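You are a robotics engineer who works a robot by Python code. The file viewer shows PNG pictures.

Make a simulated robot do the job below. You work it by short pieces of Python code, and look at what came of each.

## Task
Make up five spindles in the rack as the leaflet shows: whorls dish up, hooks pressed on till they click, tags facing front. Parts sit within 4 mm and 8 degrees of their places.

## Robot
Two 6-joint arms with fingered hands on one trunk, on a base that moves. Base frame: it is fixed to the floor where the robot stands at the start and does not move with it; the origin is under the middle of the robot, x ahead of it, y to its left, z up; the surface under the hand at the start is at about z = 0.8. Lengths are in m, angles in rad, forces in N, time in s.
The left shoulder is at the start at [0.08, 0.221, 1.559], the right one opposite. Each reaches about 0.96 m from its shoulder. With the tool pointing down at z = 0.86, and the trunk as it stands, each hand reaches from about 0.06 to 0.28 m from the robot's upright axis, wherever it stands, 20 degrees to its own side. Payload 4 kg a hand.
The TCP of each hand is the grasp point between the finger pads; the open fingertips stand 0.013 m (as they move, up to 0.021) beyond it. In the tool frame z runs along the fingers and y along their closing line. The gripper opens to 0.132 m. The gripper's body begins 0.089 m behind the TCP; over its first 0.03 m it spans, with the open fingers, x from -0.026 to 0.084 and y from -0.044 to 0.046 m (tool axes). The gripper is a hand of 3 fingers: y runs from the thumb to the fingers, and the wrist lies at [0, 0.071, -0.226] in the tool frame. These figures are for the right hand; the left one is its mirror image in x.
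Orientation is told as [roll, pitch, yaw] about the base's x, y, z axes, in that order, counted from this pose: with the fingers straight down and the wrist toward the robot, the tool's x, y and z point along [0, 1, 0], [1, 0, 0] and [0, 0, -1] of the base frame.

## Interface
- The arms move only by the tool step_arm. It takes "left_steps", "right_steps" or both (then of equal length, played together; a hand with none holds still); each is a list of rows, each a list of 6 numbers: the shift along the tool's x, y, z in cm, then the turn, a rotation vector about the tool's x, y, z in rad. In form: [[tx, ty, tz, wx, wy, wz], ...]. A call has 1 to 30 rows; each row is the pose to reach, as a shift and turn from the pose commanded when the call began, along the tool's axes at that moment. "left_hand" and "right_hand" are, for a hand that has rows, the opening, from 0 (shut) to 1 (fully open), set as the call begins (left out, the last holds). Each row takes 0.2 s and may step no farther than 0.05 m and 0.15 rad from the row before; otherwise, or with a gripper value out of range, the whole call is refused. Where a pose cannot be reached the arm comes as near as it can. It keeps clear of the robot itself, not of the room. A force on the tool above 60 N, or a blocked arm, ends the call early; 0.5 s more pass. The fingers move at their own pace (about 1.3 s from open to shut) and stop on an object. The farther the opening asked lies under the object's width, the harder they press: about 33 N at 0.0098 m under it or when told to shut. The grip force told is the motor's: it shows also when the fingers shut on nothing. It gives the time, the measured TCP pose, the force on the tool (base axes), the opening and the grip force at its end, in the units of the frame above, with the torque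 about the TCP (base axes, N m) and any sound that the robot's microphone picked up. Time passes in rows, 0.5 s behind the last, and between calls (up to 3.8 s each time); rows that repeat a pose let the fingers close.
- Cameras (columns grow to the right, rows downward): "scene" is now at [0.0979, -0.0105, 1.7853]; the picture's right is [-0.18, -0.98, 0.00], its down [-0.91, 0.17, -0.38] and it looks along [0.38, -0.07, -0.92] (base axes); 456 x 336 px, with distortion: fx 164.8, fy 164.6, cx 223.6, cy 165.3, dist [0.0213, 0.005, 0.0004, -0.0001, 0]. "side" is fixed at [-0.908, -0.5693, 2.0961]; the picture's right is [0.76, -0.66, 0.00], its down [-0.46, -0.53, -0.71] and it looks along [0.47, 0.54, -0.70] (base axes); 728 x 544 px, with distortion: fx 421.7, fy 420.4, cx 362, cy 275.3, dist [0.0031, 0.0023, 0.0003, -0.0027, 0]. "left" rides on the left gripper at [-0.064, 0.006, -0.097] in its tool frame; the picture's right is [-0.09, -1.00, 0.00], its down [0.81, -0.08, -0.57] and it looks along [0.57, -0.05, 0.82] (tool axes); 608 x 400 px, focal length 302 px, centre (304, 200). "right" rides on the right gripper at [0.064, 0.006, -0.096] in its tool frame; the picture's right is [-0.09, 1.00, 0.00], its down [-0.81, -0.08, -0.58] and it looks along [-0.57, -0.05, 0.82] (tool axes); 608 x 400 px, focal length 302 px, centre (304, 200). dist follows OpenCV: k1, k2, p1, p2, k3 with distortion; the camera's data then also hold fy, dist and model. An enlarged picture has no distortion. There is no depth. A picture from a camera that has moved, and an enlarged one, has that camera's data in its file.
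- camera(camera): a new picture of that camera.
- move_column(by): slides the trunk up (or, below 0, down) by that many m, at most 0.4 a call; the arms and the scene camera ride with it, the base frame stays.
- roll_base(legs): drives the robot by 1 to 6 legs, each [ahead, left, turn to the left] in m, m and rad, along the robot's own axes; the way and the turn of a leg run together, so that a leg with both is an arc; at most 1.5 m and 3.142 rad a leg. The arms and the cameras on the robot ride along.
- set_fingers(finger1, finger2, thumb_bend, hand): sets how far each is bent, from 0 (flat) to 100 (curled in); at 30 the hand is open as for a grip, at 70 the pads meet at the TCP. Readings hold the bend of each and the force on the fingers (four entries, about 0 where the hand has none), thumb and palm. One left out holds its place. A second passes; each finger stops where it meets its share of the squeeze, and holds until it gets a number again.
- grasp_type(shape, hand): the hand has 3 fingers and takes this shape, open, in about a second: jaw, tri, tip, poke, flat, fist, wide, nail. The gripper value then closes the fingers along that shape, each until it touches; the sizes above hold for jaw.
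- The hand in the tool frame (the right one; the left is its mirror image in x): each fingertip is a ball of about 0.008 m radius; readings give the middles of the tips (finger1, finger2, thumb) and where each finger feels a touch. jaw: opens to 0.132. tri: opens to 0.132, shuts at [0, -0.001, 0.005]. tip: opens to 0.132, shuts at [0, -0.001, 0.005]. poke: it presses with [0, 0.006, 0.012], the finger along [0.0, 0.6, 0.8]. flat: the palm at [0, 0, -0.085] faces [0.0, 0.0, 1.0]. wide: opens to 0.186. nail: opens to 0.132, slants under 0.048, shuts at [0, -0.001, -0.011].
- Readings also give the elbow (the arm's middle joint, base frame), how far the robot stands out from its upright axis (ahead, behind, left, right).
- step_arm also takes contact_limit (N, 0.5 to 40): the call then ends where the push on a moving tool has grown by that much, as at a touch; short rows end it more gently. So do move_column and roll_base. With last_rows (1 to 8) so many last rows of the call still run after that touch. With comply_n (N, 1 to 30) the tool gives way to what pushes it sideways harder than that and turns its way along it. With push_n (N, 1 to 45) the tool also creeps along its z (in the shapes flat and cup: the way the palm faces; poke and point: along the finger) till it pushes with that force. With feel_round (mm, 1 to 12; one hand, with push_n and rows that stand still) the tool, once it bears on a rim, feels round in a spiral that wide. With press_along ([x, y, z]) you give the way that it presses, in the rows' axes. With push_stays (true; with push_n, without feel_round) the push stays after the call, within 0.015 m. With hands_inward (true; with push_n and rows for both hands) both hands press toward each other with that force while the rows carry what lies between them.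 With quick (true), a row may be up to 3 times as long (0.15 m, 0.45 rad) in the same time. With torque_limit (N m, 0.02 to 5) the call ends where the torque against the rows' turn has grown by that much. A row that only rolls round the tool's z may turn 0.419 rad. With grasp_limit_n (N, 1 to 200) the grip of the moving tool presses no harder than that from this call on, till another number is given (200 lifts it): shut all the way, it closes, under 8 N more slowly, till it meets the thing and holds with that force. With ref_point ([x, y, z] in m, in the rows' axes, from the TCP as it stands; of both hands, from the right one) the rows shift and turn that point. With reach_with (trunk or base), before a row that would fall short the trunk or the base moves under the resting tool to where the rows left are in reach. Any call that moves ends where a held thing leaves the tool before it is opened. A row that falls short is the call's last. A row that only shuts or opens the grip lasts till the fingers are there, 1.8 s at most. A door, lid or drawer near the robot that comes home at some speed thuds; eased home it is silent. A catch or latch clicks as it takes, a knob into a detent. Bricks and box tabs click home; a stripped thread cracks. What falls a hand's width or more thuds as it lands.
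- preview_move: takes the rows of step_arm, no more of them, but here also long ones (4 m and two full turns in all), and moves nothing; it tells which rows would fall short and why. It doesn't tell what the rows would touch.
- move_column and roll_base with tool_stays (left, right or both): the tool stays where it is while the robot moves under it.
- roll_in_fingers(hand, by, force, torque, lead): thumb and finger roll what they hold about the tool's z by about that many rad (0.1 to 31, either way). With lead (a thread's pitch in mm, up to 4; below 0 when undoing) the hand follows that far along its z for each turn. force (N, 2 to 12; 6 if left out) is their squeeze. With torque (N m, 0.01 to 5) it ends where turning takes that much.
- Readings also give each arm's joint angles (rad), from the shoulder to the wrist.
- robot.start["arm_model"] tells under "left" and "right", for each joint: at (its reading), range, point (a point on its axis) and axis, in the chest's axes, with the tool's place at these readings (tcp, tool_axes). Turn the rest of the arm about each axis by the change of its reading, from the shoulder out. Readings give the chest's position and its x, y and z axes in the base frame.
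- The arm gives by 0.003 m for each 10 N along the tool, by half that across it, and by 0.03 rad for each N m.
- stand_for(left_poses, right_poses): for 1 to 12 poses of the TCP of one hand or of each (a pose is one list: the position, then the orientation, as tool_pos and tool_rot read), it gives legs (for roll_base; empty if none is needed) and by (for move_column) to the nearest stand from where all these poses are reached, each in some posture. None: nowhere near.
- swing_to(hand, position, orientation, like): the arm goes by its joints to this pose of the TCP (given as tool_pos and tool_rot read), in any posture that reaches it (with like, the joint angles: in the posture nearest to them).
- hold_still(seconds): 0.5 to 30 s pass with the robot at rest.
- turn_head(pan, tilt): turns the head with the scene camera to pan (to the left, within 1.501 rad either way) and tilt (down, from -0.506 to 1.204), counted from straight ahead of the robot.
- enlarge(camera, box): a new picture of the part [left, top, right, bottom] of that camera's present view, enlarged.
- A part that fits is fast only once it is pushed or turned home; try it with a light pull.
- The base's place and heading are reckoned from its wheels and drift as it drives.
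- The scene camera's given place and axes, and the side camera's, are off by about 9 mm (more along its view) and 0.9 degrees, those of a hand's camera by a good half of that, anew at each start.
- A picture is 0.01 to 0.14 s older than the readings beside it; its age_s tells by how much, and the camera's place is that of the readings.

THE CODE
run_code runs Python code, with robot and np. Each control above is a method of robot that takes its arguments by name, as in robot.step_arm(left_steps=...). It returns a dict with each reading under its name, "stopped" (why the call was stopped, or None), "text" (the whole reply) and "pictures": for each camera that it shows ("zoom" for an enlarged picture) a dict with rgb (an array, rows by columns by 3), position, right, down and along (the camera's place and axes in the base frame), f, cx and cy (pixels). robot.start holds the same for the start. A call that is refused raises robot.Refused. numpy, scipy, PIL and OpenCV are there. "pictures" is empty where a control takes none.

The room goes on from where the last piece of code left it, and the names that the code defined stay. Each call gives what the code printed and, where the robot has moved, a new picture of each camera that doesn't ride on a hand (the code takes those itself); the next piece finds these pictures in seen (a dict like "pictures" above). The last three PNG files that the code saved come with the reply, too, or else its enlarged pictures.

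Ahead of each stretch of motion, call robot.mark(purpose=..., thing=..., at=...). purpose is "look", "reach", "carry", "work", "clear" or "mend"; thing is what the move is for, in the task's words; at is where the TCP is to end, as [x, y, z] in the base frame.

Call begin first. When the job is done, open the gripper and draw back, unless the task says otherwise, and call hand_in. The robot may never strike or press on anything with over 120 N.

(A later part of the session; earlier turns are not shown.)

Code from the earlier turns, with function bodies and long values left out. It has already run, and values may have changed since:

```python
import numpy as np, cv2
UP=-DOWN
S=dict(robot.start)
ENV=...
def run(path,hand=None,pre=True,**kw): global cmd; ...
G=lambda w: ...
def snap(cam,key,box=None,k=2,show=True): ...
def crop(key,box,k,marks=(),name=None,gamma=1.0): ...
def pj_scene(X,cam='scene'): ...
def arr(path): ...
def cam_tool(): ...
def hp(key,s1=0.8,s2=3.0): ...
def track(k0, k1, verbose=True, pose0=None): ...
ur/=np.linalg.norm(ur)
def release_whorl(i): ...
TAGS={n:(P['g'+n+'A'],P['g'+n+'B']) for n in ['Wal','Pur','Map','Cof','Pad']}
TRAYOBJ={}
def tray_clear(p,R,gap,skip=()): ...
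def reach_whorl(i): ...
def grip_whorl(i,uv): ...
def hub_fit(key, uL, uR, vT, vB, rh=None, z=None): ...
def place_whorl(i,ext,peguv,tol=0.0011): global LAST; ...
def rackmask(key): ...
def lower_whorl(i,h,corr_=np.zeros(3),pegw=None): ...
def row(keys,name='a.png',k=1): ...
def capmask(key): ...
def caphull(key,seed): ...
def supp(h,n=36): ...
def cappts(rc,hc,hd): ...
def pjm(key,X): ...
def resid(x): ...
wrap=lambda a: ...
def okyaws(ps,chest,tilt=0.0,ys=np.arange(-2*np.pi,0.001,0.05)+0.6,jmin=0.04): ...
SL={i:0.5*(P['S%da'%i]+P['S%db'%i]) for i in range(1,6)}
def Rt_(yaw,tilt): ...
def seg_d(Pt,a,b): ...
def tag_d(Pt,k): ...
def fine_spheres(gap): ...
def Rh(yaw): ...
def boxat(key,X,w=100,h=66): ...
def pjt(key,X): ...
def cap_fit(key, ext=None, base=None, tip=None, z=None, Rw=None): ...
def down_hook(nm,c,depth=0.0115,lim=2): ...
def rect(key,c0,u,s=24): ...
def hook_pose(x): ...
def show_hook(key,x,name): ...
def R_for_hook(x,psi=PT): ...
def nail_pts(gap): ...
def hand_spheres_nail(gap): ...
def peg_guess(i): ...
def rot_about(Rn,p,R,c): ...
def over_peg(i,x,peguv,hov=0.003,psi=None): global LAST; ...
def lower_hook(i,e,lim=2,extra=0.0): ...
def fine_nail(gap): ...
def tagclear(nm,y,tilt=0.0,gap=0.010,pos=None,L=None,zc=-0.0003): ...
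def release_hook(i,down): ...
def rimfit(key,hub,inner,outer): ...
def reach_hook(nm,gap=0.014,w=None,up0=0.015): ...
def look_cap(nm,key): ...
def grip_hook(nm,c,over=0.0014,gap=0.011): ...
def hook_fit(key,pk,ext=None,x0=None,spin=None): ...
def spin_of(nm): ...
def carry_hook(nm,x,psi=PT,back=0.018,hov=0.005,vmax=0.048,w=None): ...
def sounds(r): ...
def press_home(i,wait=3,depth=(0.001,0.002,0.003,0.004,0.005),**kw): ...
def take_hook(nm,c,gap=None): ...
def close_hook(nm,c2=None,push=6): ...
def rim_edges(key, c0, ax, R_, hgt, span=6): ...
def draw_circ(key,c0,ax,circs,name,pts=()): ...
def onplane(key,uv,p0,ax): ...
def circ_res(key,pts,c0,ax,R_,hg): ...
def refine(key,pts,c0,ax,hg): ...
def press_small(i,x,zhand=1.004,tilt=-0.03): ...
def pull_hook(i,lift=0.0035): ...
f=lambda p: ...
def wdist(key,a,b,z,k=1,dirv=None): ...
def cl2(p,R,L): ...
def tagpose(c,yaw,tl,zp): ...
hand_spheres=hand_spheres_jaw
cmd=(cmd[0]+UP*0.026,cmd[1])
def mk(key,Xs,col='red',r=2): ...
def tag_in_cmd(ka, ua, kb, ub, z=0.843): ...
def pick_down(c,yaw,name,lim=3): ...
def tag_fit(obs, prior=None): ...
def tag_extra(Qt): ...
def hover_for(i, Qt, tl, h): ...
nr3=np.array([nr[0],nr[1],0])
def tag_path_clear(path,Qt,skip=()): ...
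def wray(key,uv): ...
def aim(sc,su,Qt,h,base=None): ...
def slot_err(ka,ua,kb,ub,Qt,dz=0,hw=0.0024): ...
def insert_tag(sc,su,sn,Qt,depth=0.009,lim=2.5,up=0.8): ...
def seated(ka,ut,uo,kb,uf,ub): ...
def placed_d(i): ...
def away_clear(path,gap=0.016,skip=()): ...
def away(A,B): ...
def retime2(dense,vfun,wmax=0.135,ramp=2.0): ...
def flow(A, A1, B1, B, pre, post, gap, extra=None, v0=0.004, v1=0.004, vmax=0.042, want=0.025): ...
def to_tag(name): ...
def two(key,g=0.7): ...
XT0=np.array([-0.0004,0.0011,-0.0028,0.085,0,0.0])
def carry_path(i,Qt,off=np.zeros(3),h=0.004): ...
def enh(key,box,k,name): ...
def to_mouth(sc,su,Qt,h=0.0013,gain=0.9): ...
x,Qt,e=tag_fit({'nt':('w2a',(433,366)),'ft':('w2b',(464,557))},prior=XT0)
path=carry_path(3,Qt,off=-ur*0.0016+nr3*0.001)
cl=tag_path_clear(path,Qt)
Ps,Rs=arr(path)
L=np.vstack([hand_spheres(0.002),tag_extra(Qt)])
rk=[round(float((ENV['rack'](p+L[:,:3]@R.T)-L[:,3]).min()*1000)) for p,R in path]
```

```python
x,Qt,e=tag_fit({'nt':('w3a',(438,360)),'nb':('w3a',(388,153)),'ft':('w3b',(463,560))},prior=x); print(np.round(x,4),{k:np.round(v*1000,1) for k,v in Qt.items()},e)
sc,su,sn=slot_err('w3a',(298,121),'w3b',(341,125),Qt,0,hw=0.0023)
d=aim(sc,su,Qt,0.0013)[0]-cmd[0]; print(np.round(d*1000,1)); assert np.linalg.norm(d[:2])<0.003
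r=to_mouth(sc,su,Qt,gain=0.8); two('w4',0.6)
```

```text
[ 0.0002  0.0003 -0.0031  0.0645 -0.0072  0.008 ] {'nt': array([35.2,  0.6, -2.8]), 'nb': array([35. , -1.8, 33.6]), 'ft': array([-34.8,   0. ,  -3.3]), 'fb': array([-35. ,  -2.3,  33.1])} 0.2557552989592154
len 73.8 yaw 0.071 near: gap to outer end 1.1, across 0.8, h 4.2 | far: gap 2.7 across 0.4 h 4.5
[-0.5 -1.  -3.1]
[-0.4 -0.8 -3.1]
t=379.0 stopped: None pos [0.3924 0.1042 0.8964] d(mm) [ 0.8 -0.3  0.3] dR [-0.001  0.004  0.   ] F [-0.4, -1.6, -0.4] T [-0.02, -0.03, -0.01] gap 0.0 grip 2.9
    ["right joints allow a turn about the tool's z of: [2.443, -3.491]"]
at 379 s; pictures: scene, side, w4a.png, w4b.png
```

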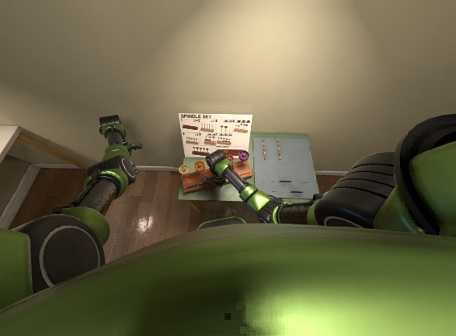

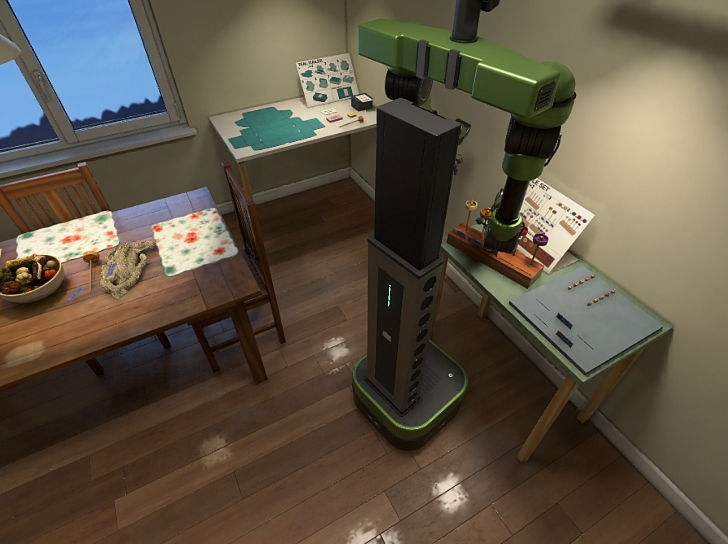

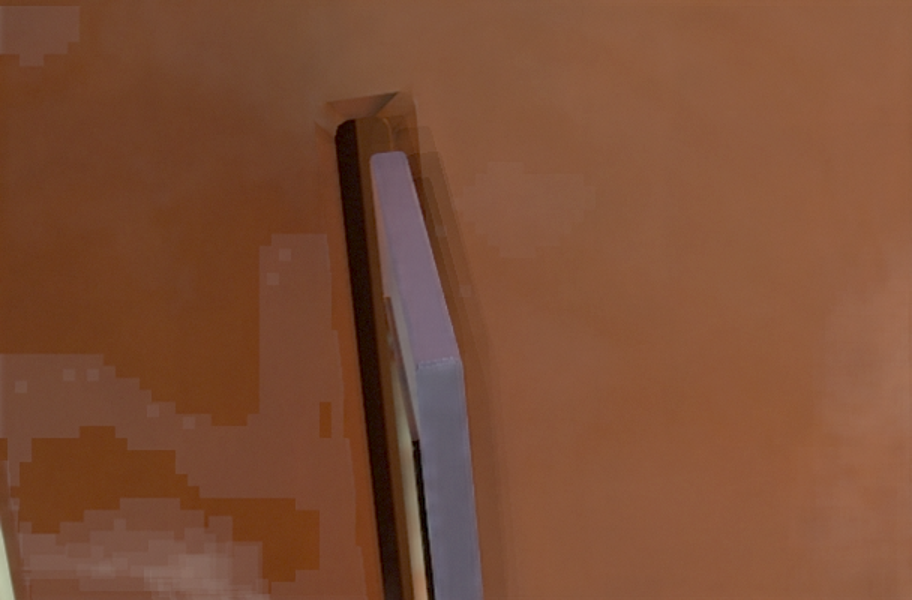

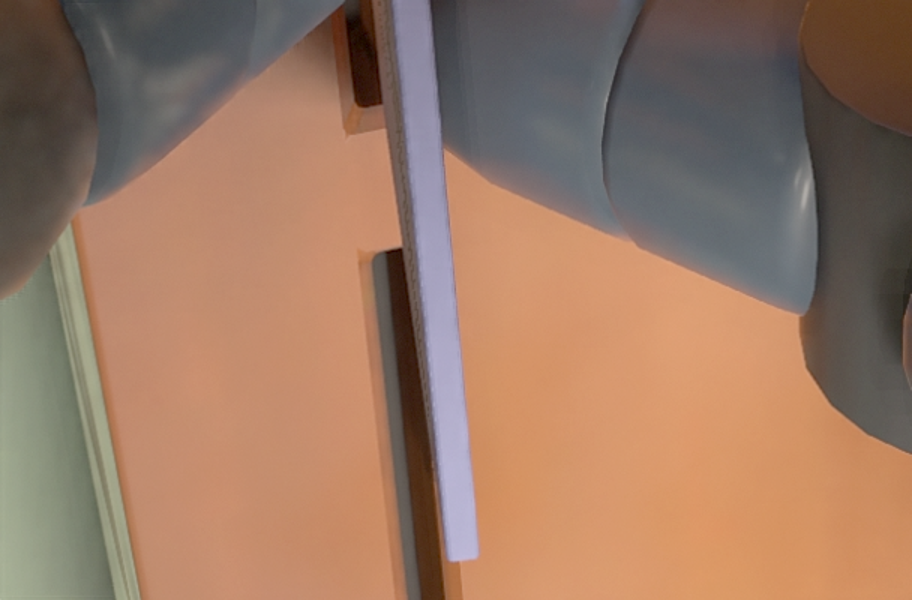

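```python
sc,su,sn=slot_err('w4a',(314,105),'w4b',(345,136),Qt,0,hw=0.0023)
d=aim(sc,su,Qt,0.0013)[0]-cmd[0]; print(np.round(d*1000,1)); assert np.linalg.norm(d[:2])<0.0011
r=insert_tag(sc,su,sn,Qt,depth=0.010)
print(S['right_fingertips'],S['right_finger forces'])
two('w5',0.6)
```

```text
len 73.3 yaw 0.068 near: gap to outer end 2.1, across 0.5, h 1.3 | far: gap 1.2 across 0.7 h 1.3
[-0.7  0.4 -0. ]
lean 0.165 side 3.7 {'sh3': 13.3, 'wh3': 11.8, 'rack': 6.4}
t=380.7 stopped: None pos [0.3948 0.1058 0.8846] d(mm) [ 0.2  0.6 -0.2] dR [-0.003  0.004  0.001] F [-0.4, 0.0, -0.3] T [0.01, 0.0, -0.01] gap 0.0 grip 3.5
    ["right joints allow a turn about the tool's z of: [2.269, -3.491]"]
[[0.0116, 0.0078, 0.0045], [-0.012, 0.0069, 0.0048], [0.0001, -0.0084, 0.0038]] [1.3, 1.2, 0.0, 0.0, 2.7, 0.1]
at 381 s; pictures: scene, side, w5a.png, w5b.png
```

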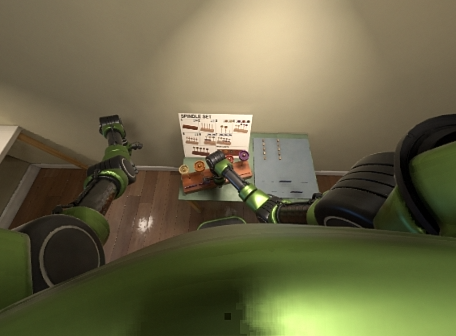

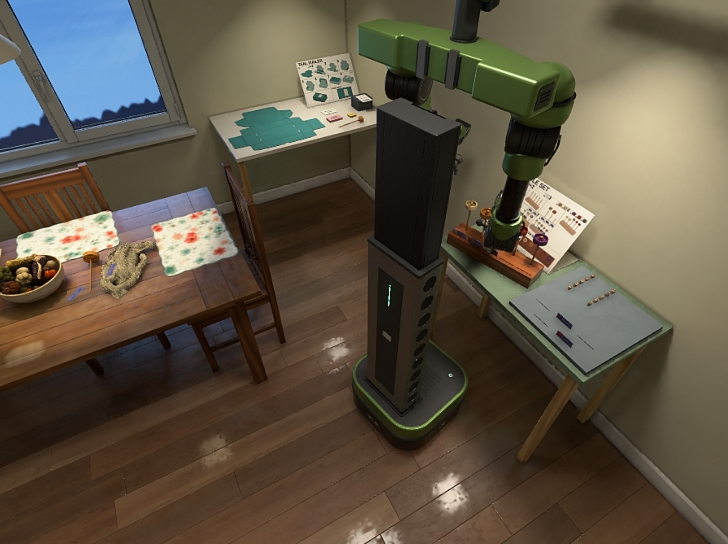

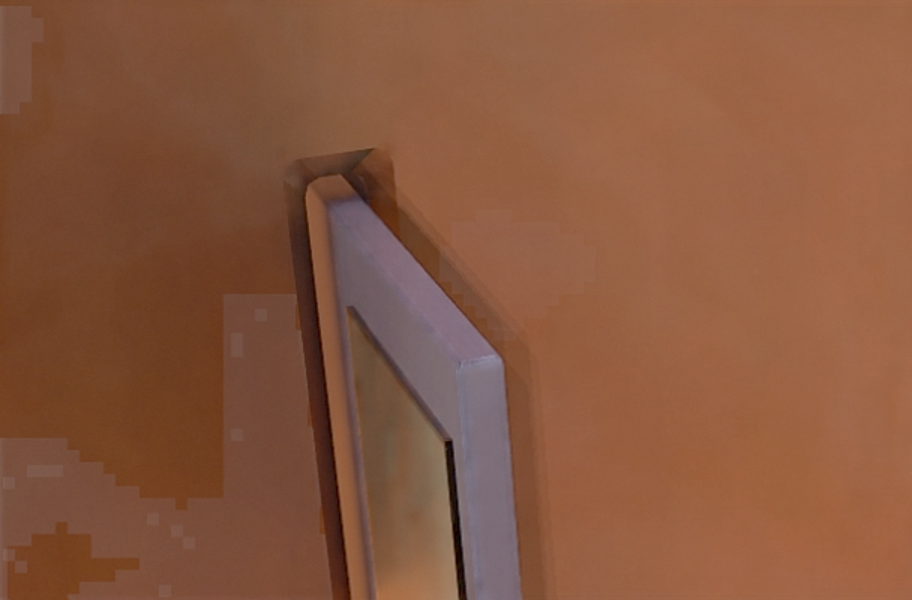

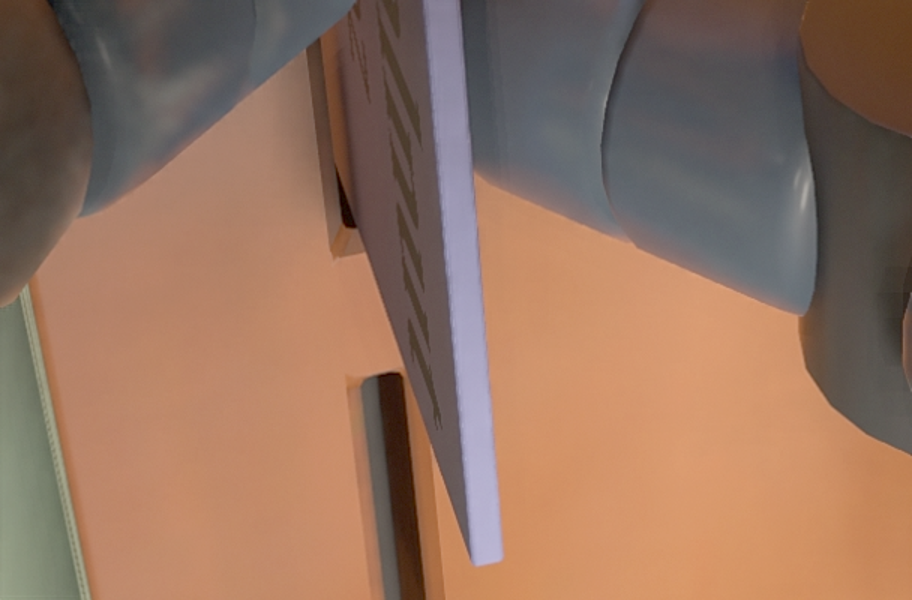

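```python
robot.mark(purpose='clear',thing='walnut tag',at=list(map(float,cmd[0]+UP*0.02)))
r=run([cmd],hand=G(0.014)); two('w6',0.6)
TRAYOBJ['put3']=placed_d(3)
path=to_tag('Pad'); cl=away_clear(path,0.014); print(cl); Ps,Rs=arr(path); print(np.round(Ps[::2],3))
```

```text
t=381.9 stopped: None pos [0.3948 0.1056 0.8846] d(mm) [ 0.2  0.4 -0.2] dR [-0.003  0.004  0.003] F [0.5, 0.3, 0.8] T [0.0, -0.01, 0.02] gap 0.0136 grip 0.1
    ["right joints allow a turn about the tool's z of: [2.269, -3.491]"]
rows 22 elbow 0.036 jm 0.12 dq 0.15
{'tagPur': 28.4, 'tagPad': 4.9, 'put2': 28.9, 'put3': 3.3, 'sh3': 12.9, 'wh3': 7.5, 'rack': 6.0}
[[ 0.394  0.105  0.889]
 [ 0.391  0.105  0.905]
 [ 0.377  0.084  0.917]
 [ 0.363  0.032  0.906]
 [ 0.344 -0.045  0.892]
 [ 0.325 -0.124  0.886]
 [ 0.304 -0.202  0.886]
 [ 0.279 -0.278  0.889]
 [ 0.258 -0.329  0.885]
 [ 0.25  -0.347  0.862]
 [ 0.25  -0.347  0.845]]
at 382 s; pictures: scene, side, w6a.png, w6b.png
```

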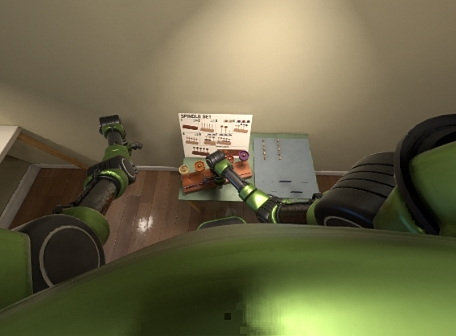

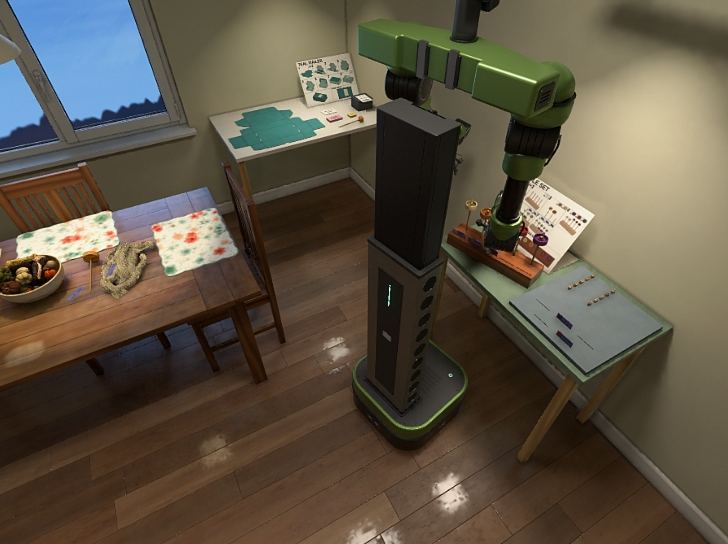

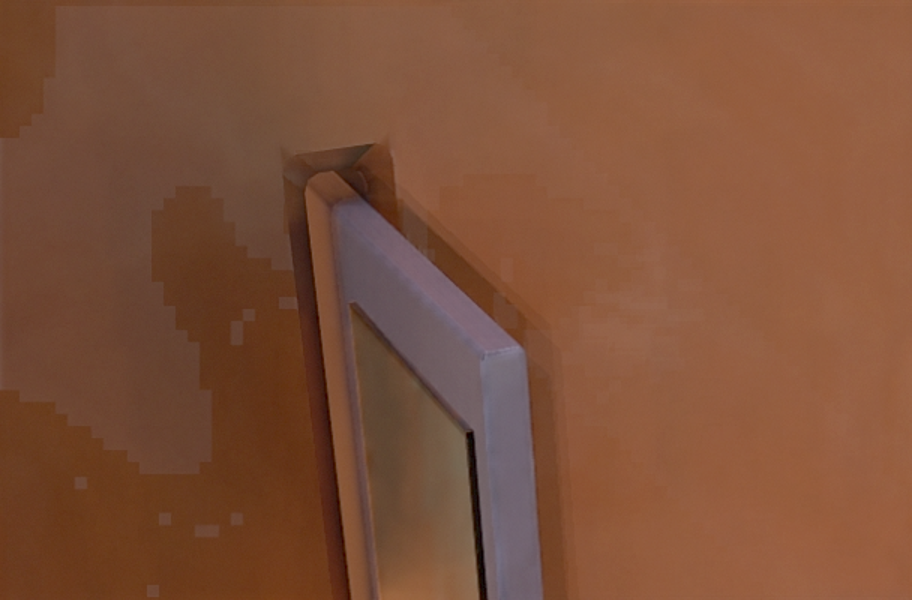

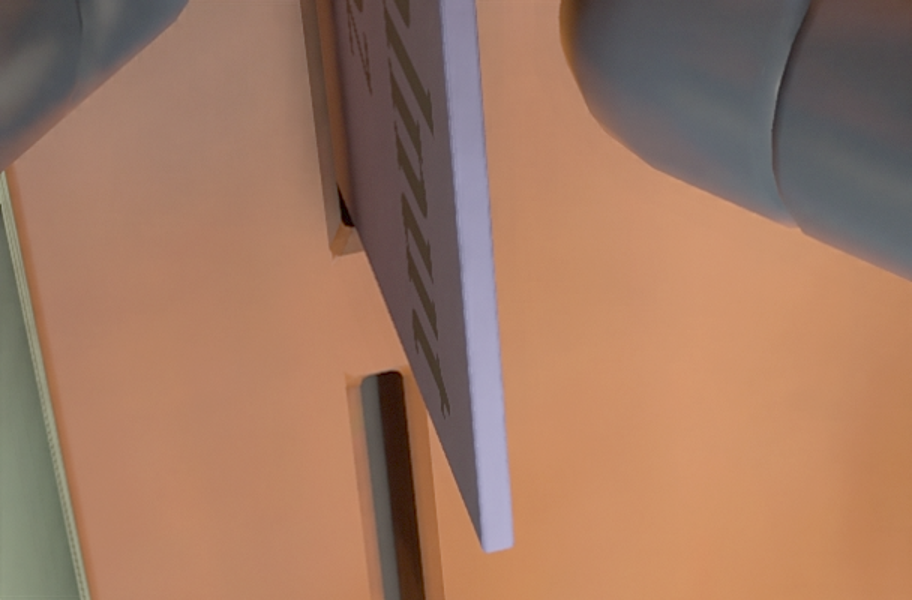

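```python
seated('w6a',(503,350),(283,157),'w6b',(498,549),(331,256))
robot.mark(purpose='reach',thing='padauk tag',at=list(map(float,path[-1][0])))
r=run(path,hand=G(0.014))
snap('right','p1',k=2,show=False)
crop('p1',(0,0,608,400),2,marks=mk('p1',list(TAGS['Pad'])),name='p1.png')
snap('side','p1s',box=[440,190,560,280],k=1.5)
```

```text
slot len 73.1 top above rack 25.8, top across 0.2 -0.0, along -0.7
t=386.8 stopped: None pos [ 0.2505 -0.348   0.8388] d(mm) [ 0.5 -1.2 -0.7] dR [-0.002  0.001  0.005] F [0.1, 0.0, -0.2] T [-0.01, -0.01, -0.04] gap 0.0138 grip 0.1
    ["right joints allow a turn about the tool's z of: [3.84, -2.094]"]
at 387 s; pictures: scene, side, p1.png, p1s.png
```

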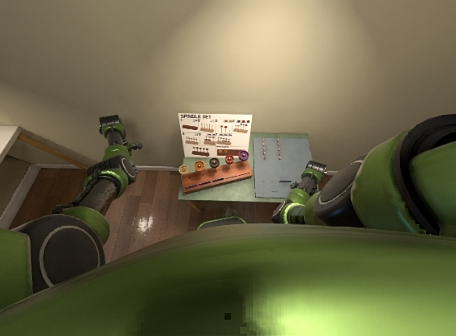

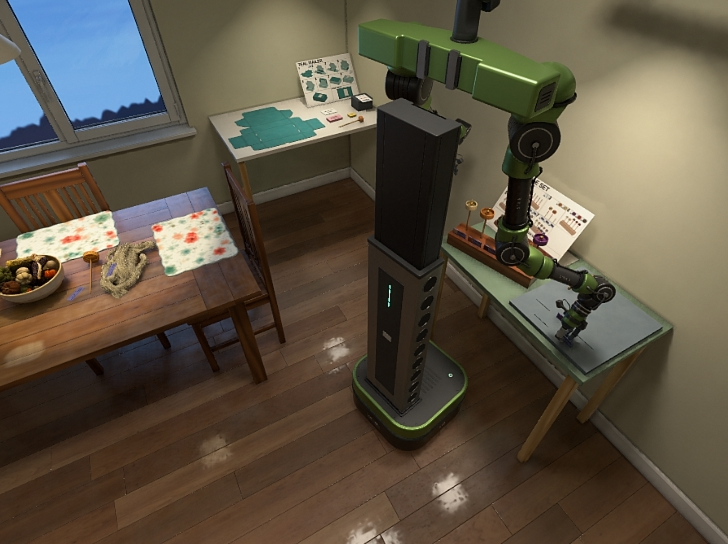

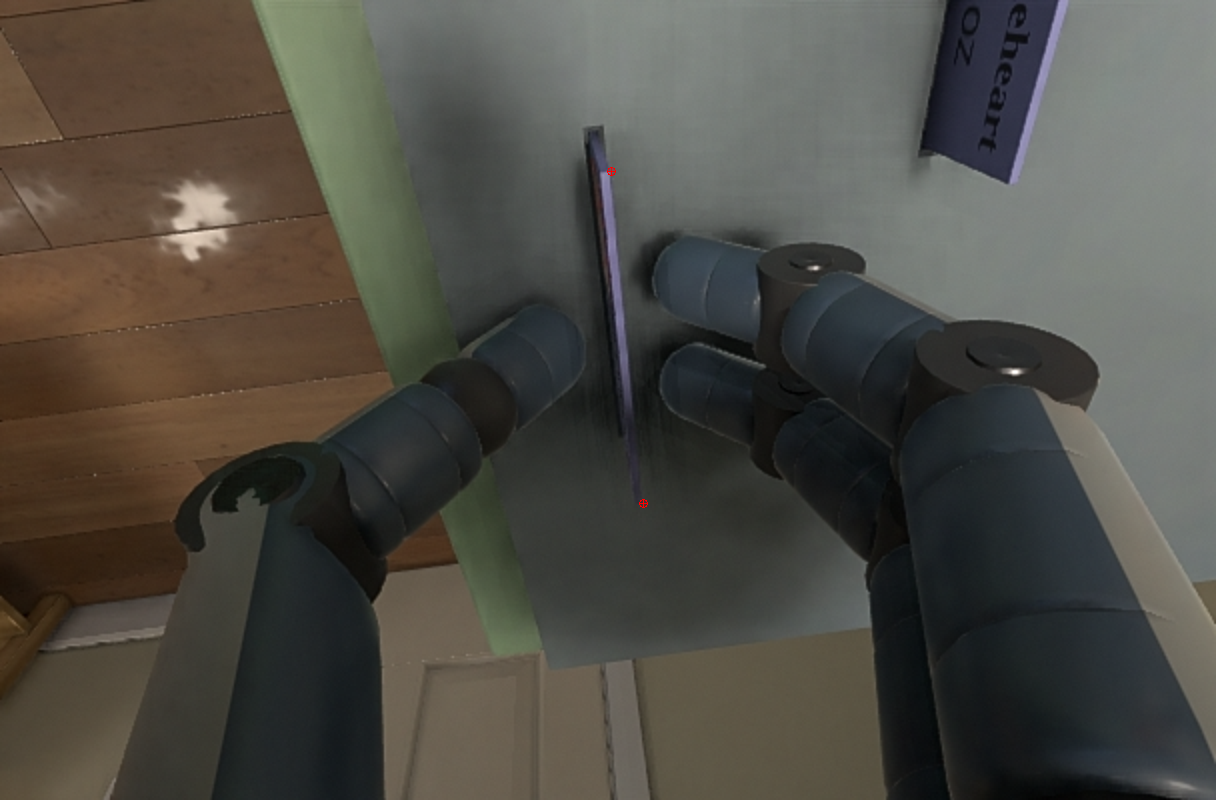

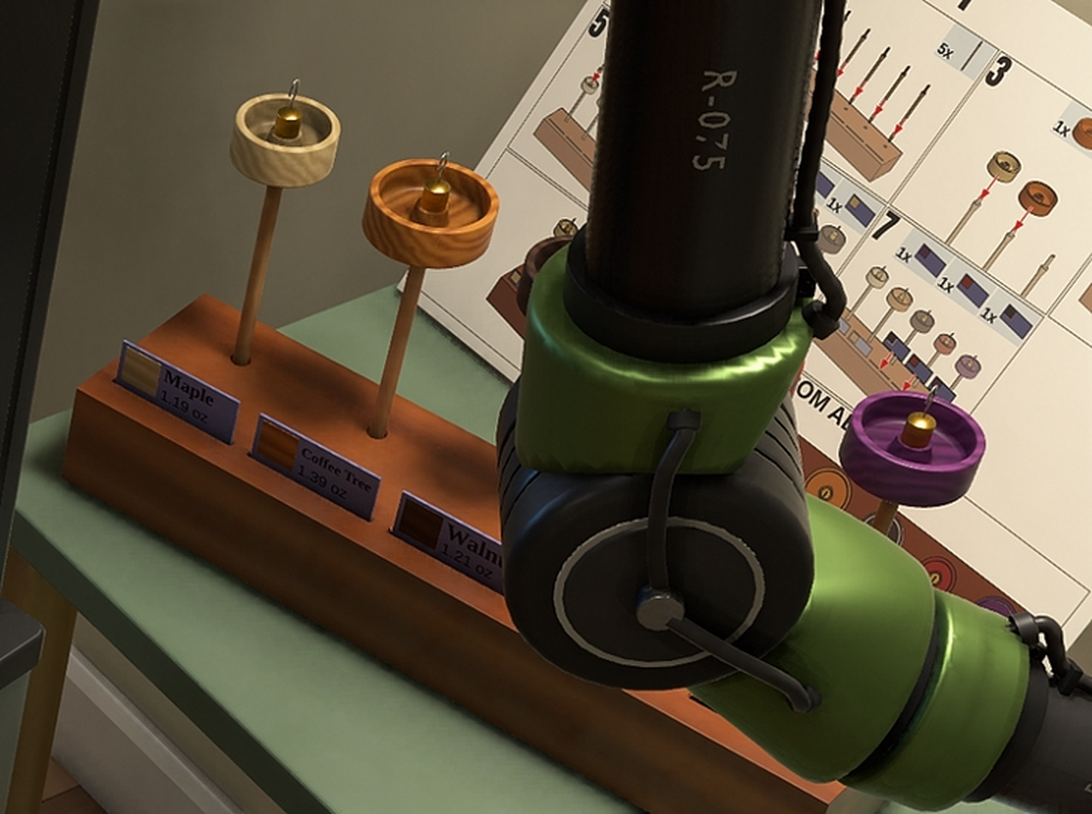

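```python
r=run([cmd],hand=0,grasp_limit_n=3)
print(S['right_fingertips'],S['right_finger forces'])
two('p2',0.6)
```

```text
t=388.0 stopped: None pos [ 0.2504 -0.3478  0.8387] d(mm) [ 0.4 -1.  -0.8] dR [-0.002  0.001  0.005] F [0.3, 0.2, -0.3] T [-0.03, -0.01, -0.03] gap 0.0001 grip 3.5
    ["right joints allow a turn about the tool's z of: [3.84, -2.094]"]
[[0.0118, 0.0069, 0.0055], [-0.0122, 0.0071, 0.0053], [0.0, -0.0092, 0.0047]] [1.4, 1.4, 0.1, 0.0, 2.7, 0.0]
at 388 s; pictures: scene, side, p2a.png, p2b.png
```

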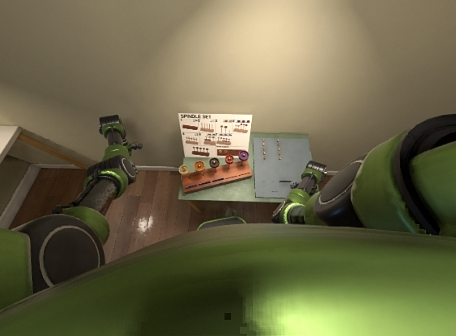

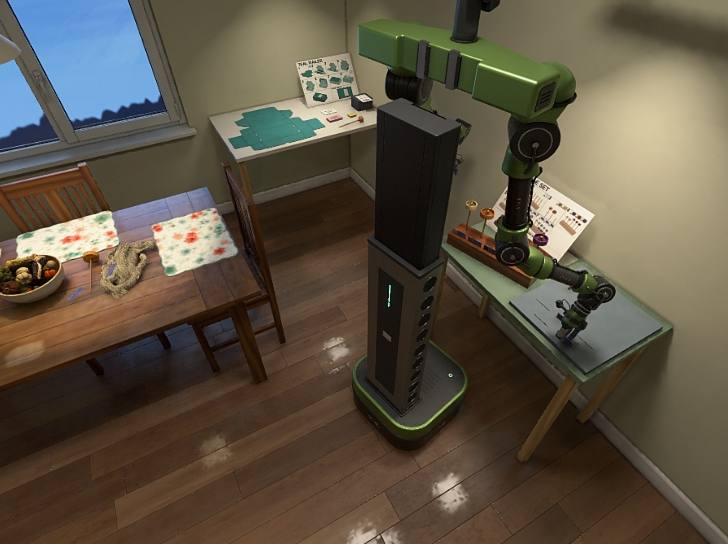

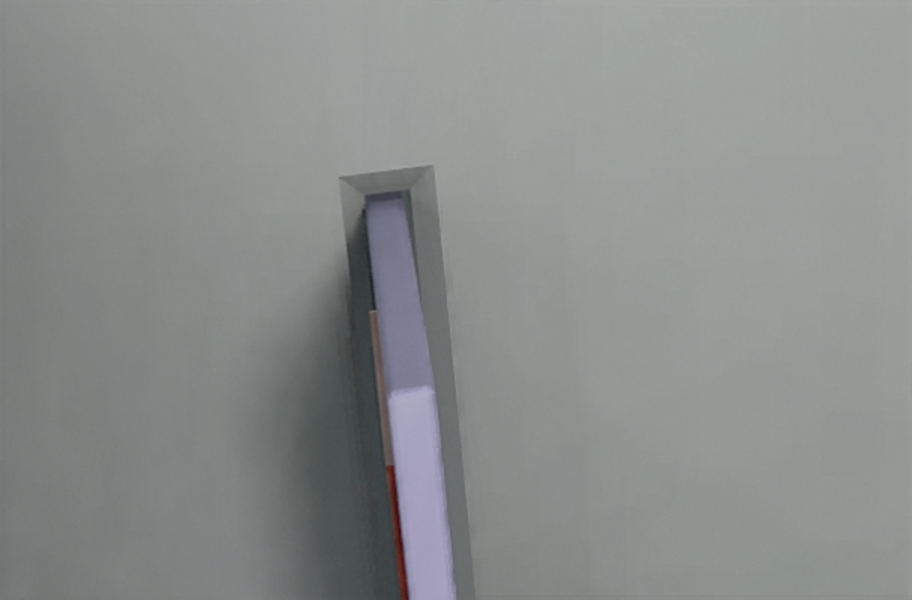

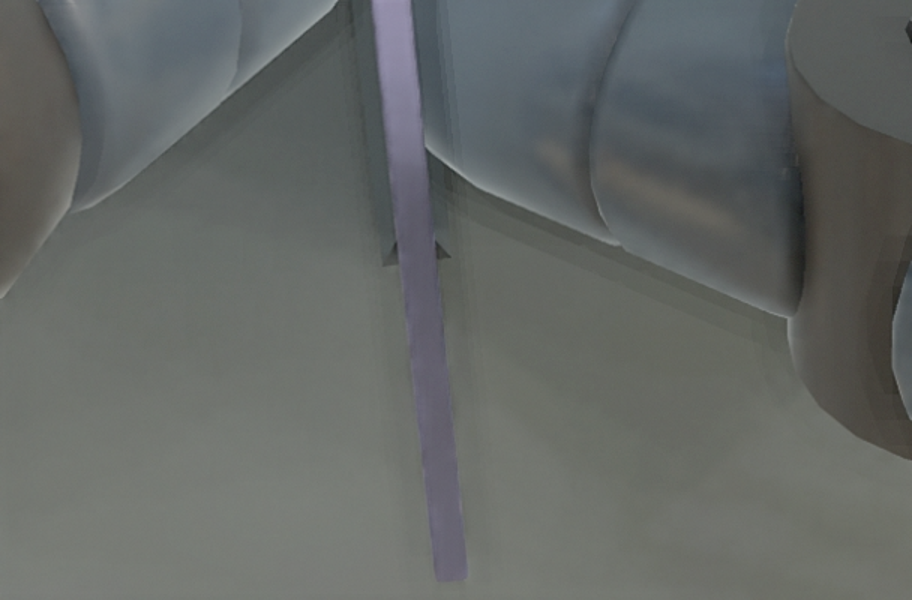

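```python
XT1=XT0.copy(); XT1[3]=0.05
x,Qt,e=tag_fit({'nt':('p2a',(411,388)),'ft':('p2b',(452,580))},prior=XT1); print(np.round(x,4),{k:np.round(v*1000,1) for k,v in Qt.items()},e)
TRAYOBJ.pop('tagPad',None)
path=carry_path(4,Qt,off=-ur*0.002+nr3*0.0007); cl=tag_path_clear(path,Qt); print(cl); Ps,Rs=arr(path); print(np.round(Ps,3))
L=np.vstack([hand_spheres(0.002),tag_extra(Qt)]); rk=[round(float((ENV['rack'](p+L[:,:3]@R.T)-L[:,3]).min()*1000)) for p,R in path]; print(rk)
assert min(v for k,v in cl.items() if k.startswith('wh'))>5 and min(rk[:-4])>10 and cl['put3']>7 and cl.get('tagPur',99)>12
robot.mark(purpose='carry',thing='padauk tag',at=list(map(float,path[-1][0]-UP*0.014)))
r=run(path); print(S['right_fingertips'],S['right_finger forces'])
two('p3',0.6)
```

```text
[-0.0005 -0.0005 -0.0035  0.0512 -0.0107  0.0027] {'nt': array([34.5, -0.4, -3.1]), 'nb': array([34.1, -2.3, 33.3]), 'ft': array([-35.5,  -0.6,  -3.9]), 'fb': array([-35.9,  -2.4,  32.6])} 0.5678181132240758
rows 21 elbow 0.040 jm 0.04 dq 0.15
{'tagPur': 32.5, 'put3': 10.1, 'wh3': 33.2, 'sh4': 17.0, 'wh4': 9.2, 'rack': 1.8}
[[ 0.25  -0.347  0.843]
 [ 0.25  -0.347  0.848]
 [ 0.25  -0.347  0.855]
 [ 0.25  -0.347  0.866]
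 [ 0.252 -0.343  0.881]
 [ 0.261 -0.327  0.893]
 [ 0.274 -0.301  0.898]
 [ 0.29  -0.265  0.899]
 [ 0.305 -0.228  0.9  ]
 [ 0.319 -0.189  0.901]
 [ 0.331 -0.15   0.902]
 [ 0.343 -0.111  0.904]
 [ 0.354 -0.072  0.906]
 [ 0.363 -0.039  0.909]
 [ 0.37  -0.016  0.911]
 [ 0.377  0.001  0.912]
 [ 0.383  0.013  0.913]
 [ 0.389  0.02   0.911]
 [ 0.395  0.023  0.907]
 [ 0.397  0.024  0.902]
 [ 0.398  0.024  0.899]]
[222, 224, 227, 231, 234, 227, 199, 160, 121, 84, 55, 40, 29, 22, 18, 16, 16, 14, 10, 5, 2]
t=392.8 stopped: None pos [0.3969 0.0231 0.8974] d(mm) [-0.8 -0.5 -1.2] dR [-0.001  0.001  0.004] F [1.0, 0.7, -0.1] T [0.03, 0.01, 0.06] gap 0.0001 grip 3.8
    ["right joints allow a turn about the tool's z of: [2.618, -3.142]"]
[[0.0118, 0.0069, 0.0055], [-0.0122, 0.0071, 0.0053], [0.0, -0.0092, 0.0047]] [1.0, 1.2, 0.0, 0.1, 2.3, 0.1]
at 393 s; pictures: scene, side, p3a.png, p3b.png
```

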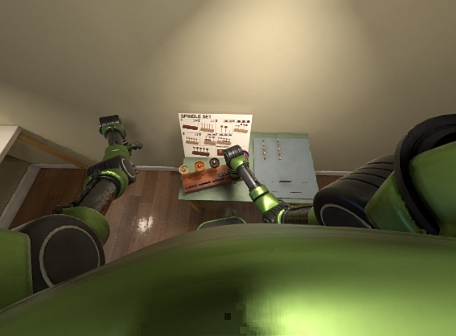

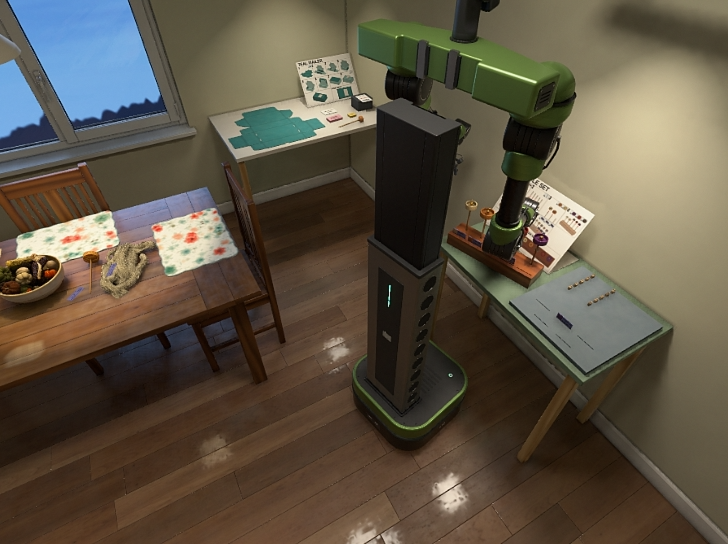

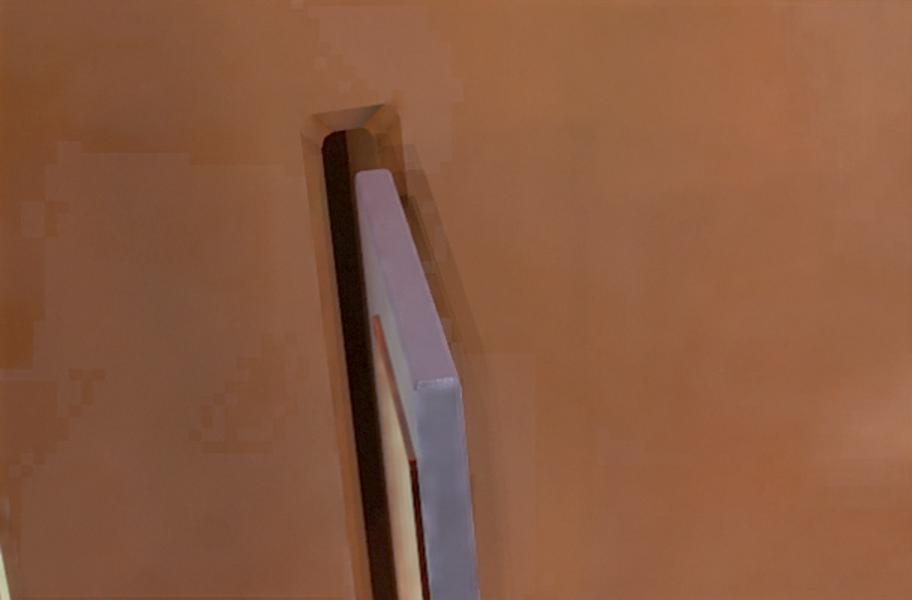

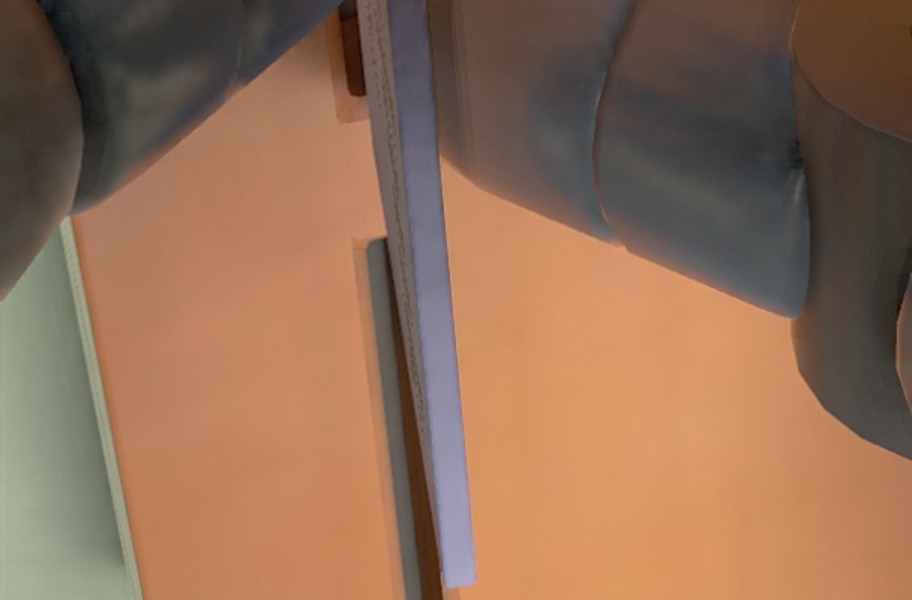

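```python
x,Qt,e=tag_fit({'nt':('p3a',(436,380)),'nb':('p3a',(373,171)),'ft':('p3b',(461,585))},prior=x); print(np.round(x,4),{k:np.round(v*1000,1) for k,v in Qt.items()},e)
sc,su,sn=slot_err('p3a',(300,117),'p3b',(339,124),Qt,0,hw=0.0023)
d=aim(sc,su,Qt,0.0013)[0]-cmd[0]; print(np.round(d*1000,1)); assert np.linalg.norm(d[:2])<0.003
if np.linalg.norm(d[:2])<0.0008: r=insert_tag(sc,su,sn,Qt,depth=0.010); print('inserted')
else: r=to_mouth(sc,su,Qt,gain=0.8)
two('p4',0.6)
```

```text
[-0.0001  0.0002 -0.0042  0.0808 -0.0104  0.0092] {'nt': array([34.9,  0.5, -3.8]), 'nb': array([34.5, -2.5, 32.5]), 'ft': array([-35.1,  -0.1,  -4.6]), 'fb': array([-35.5,  -3.1,  31.8])} 0.6144435631628741
len 73.2 yaw 0.067 near: gap to outer end 1.8, across -0.1, h 4.8 | far: gap 1.4 across -0.3 h 4.7
[ 0.2  0.2 -3.4]
lean 0.129 side 2.9 {'sh4': 12.1, 'wh4': 13.0, 'rack': 5.7}
t=394.9 stopped: stopped in row 6 (right hand): the force on the tool changed by as much as was asked; the commanded pose now lies on the row's line, as far along as the tool got pos [0.4011 0.0243 0.8849] d(mm) [ 1.  -0.3 -0.4] dR [ 0.002  0.001 -0.002] F [0.1, -0.3, -0.2] T [-0.01, -0.02, 0.03] gap 0.0001 grip 3.1
    ["right joints allow a turn about the tool's z of: [2.618, -3.142]", "stopped in row 6 (right hand): the force on the tool changed by as much as was asked; the commanded pose now lies on the row's line, as far along as the tool got"]
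inserted
at 395 s; pictures: scene, side, p4a.png, p4b.png
```

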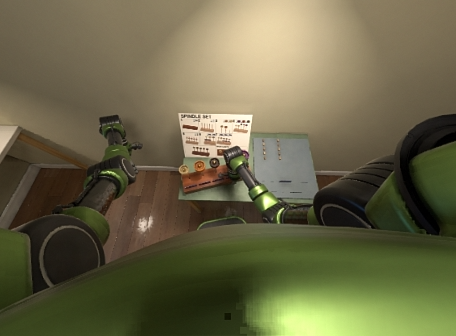

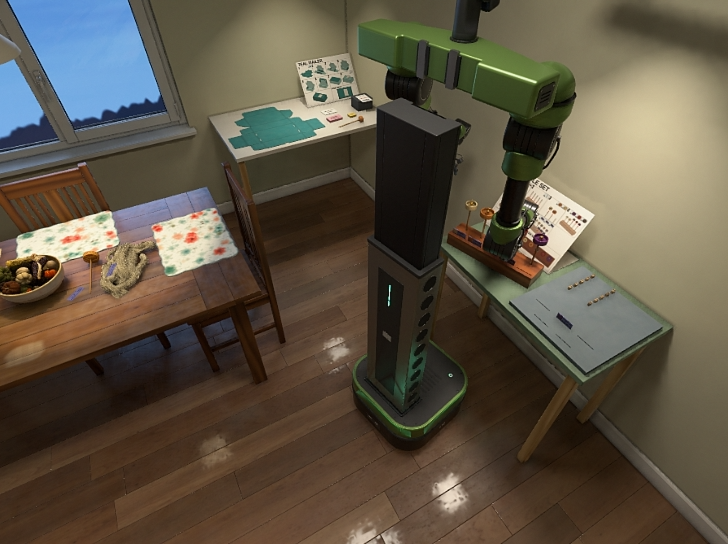

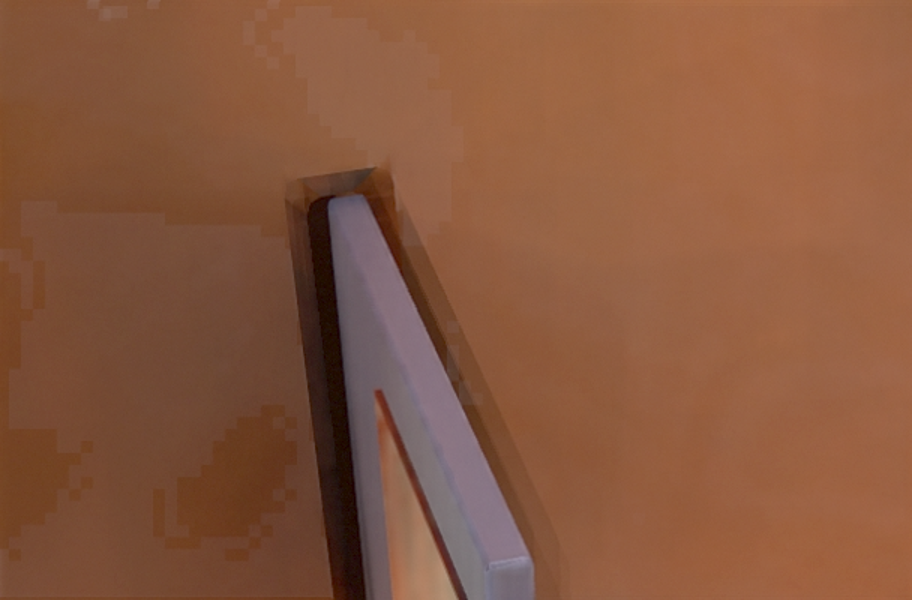

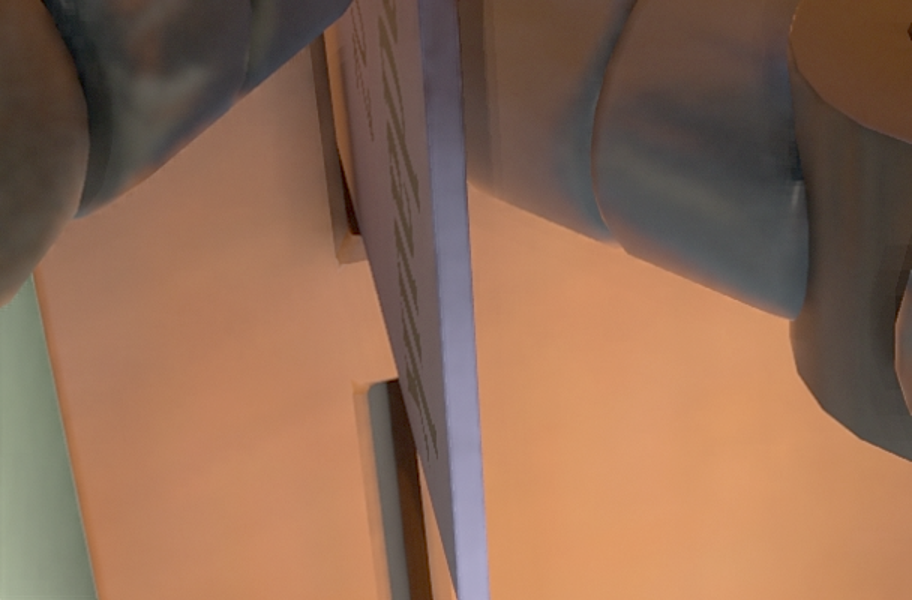

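```python
snap('right','p4',k=2,show=False); crop('p4',(200,30,420,300),4,gamma=0.6,name='p4.png')
snap('right','p4c',box=[268,220,368,286],k=1.5,show=False); crop('p4c',(0,0,608,400),1.5,gamma=0.6,name='p4c.png')
u,v=pj_scene(SL[4]+UP*0.015); print(u,v); snap('scene','p4s',box=[u-30,v-22,u+30,v+22],k=2)
print(S['right_fingertips'],S['right_finger forces'],S.get('right_touch'))
```

```text
231.48586919800908 176.4474833520027
[[0.0118, 0.0069, 0.0055], [-0.0122, 0.0071, 0.0053], [0.0001, -0.0085, 0.0027]] [1.2, 1.1, 0.0, 0.1, 2.5, 0.0] [[0.0118, 0.0015, 0.0042], [-0.0105, 0.0009, 0.0043], [0.0001, -0.001, 0.0056]]
at 395 s; pictures: p4.png, p4c.png, p4s.png
```

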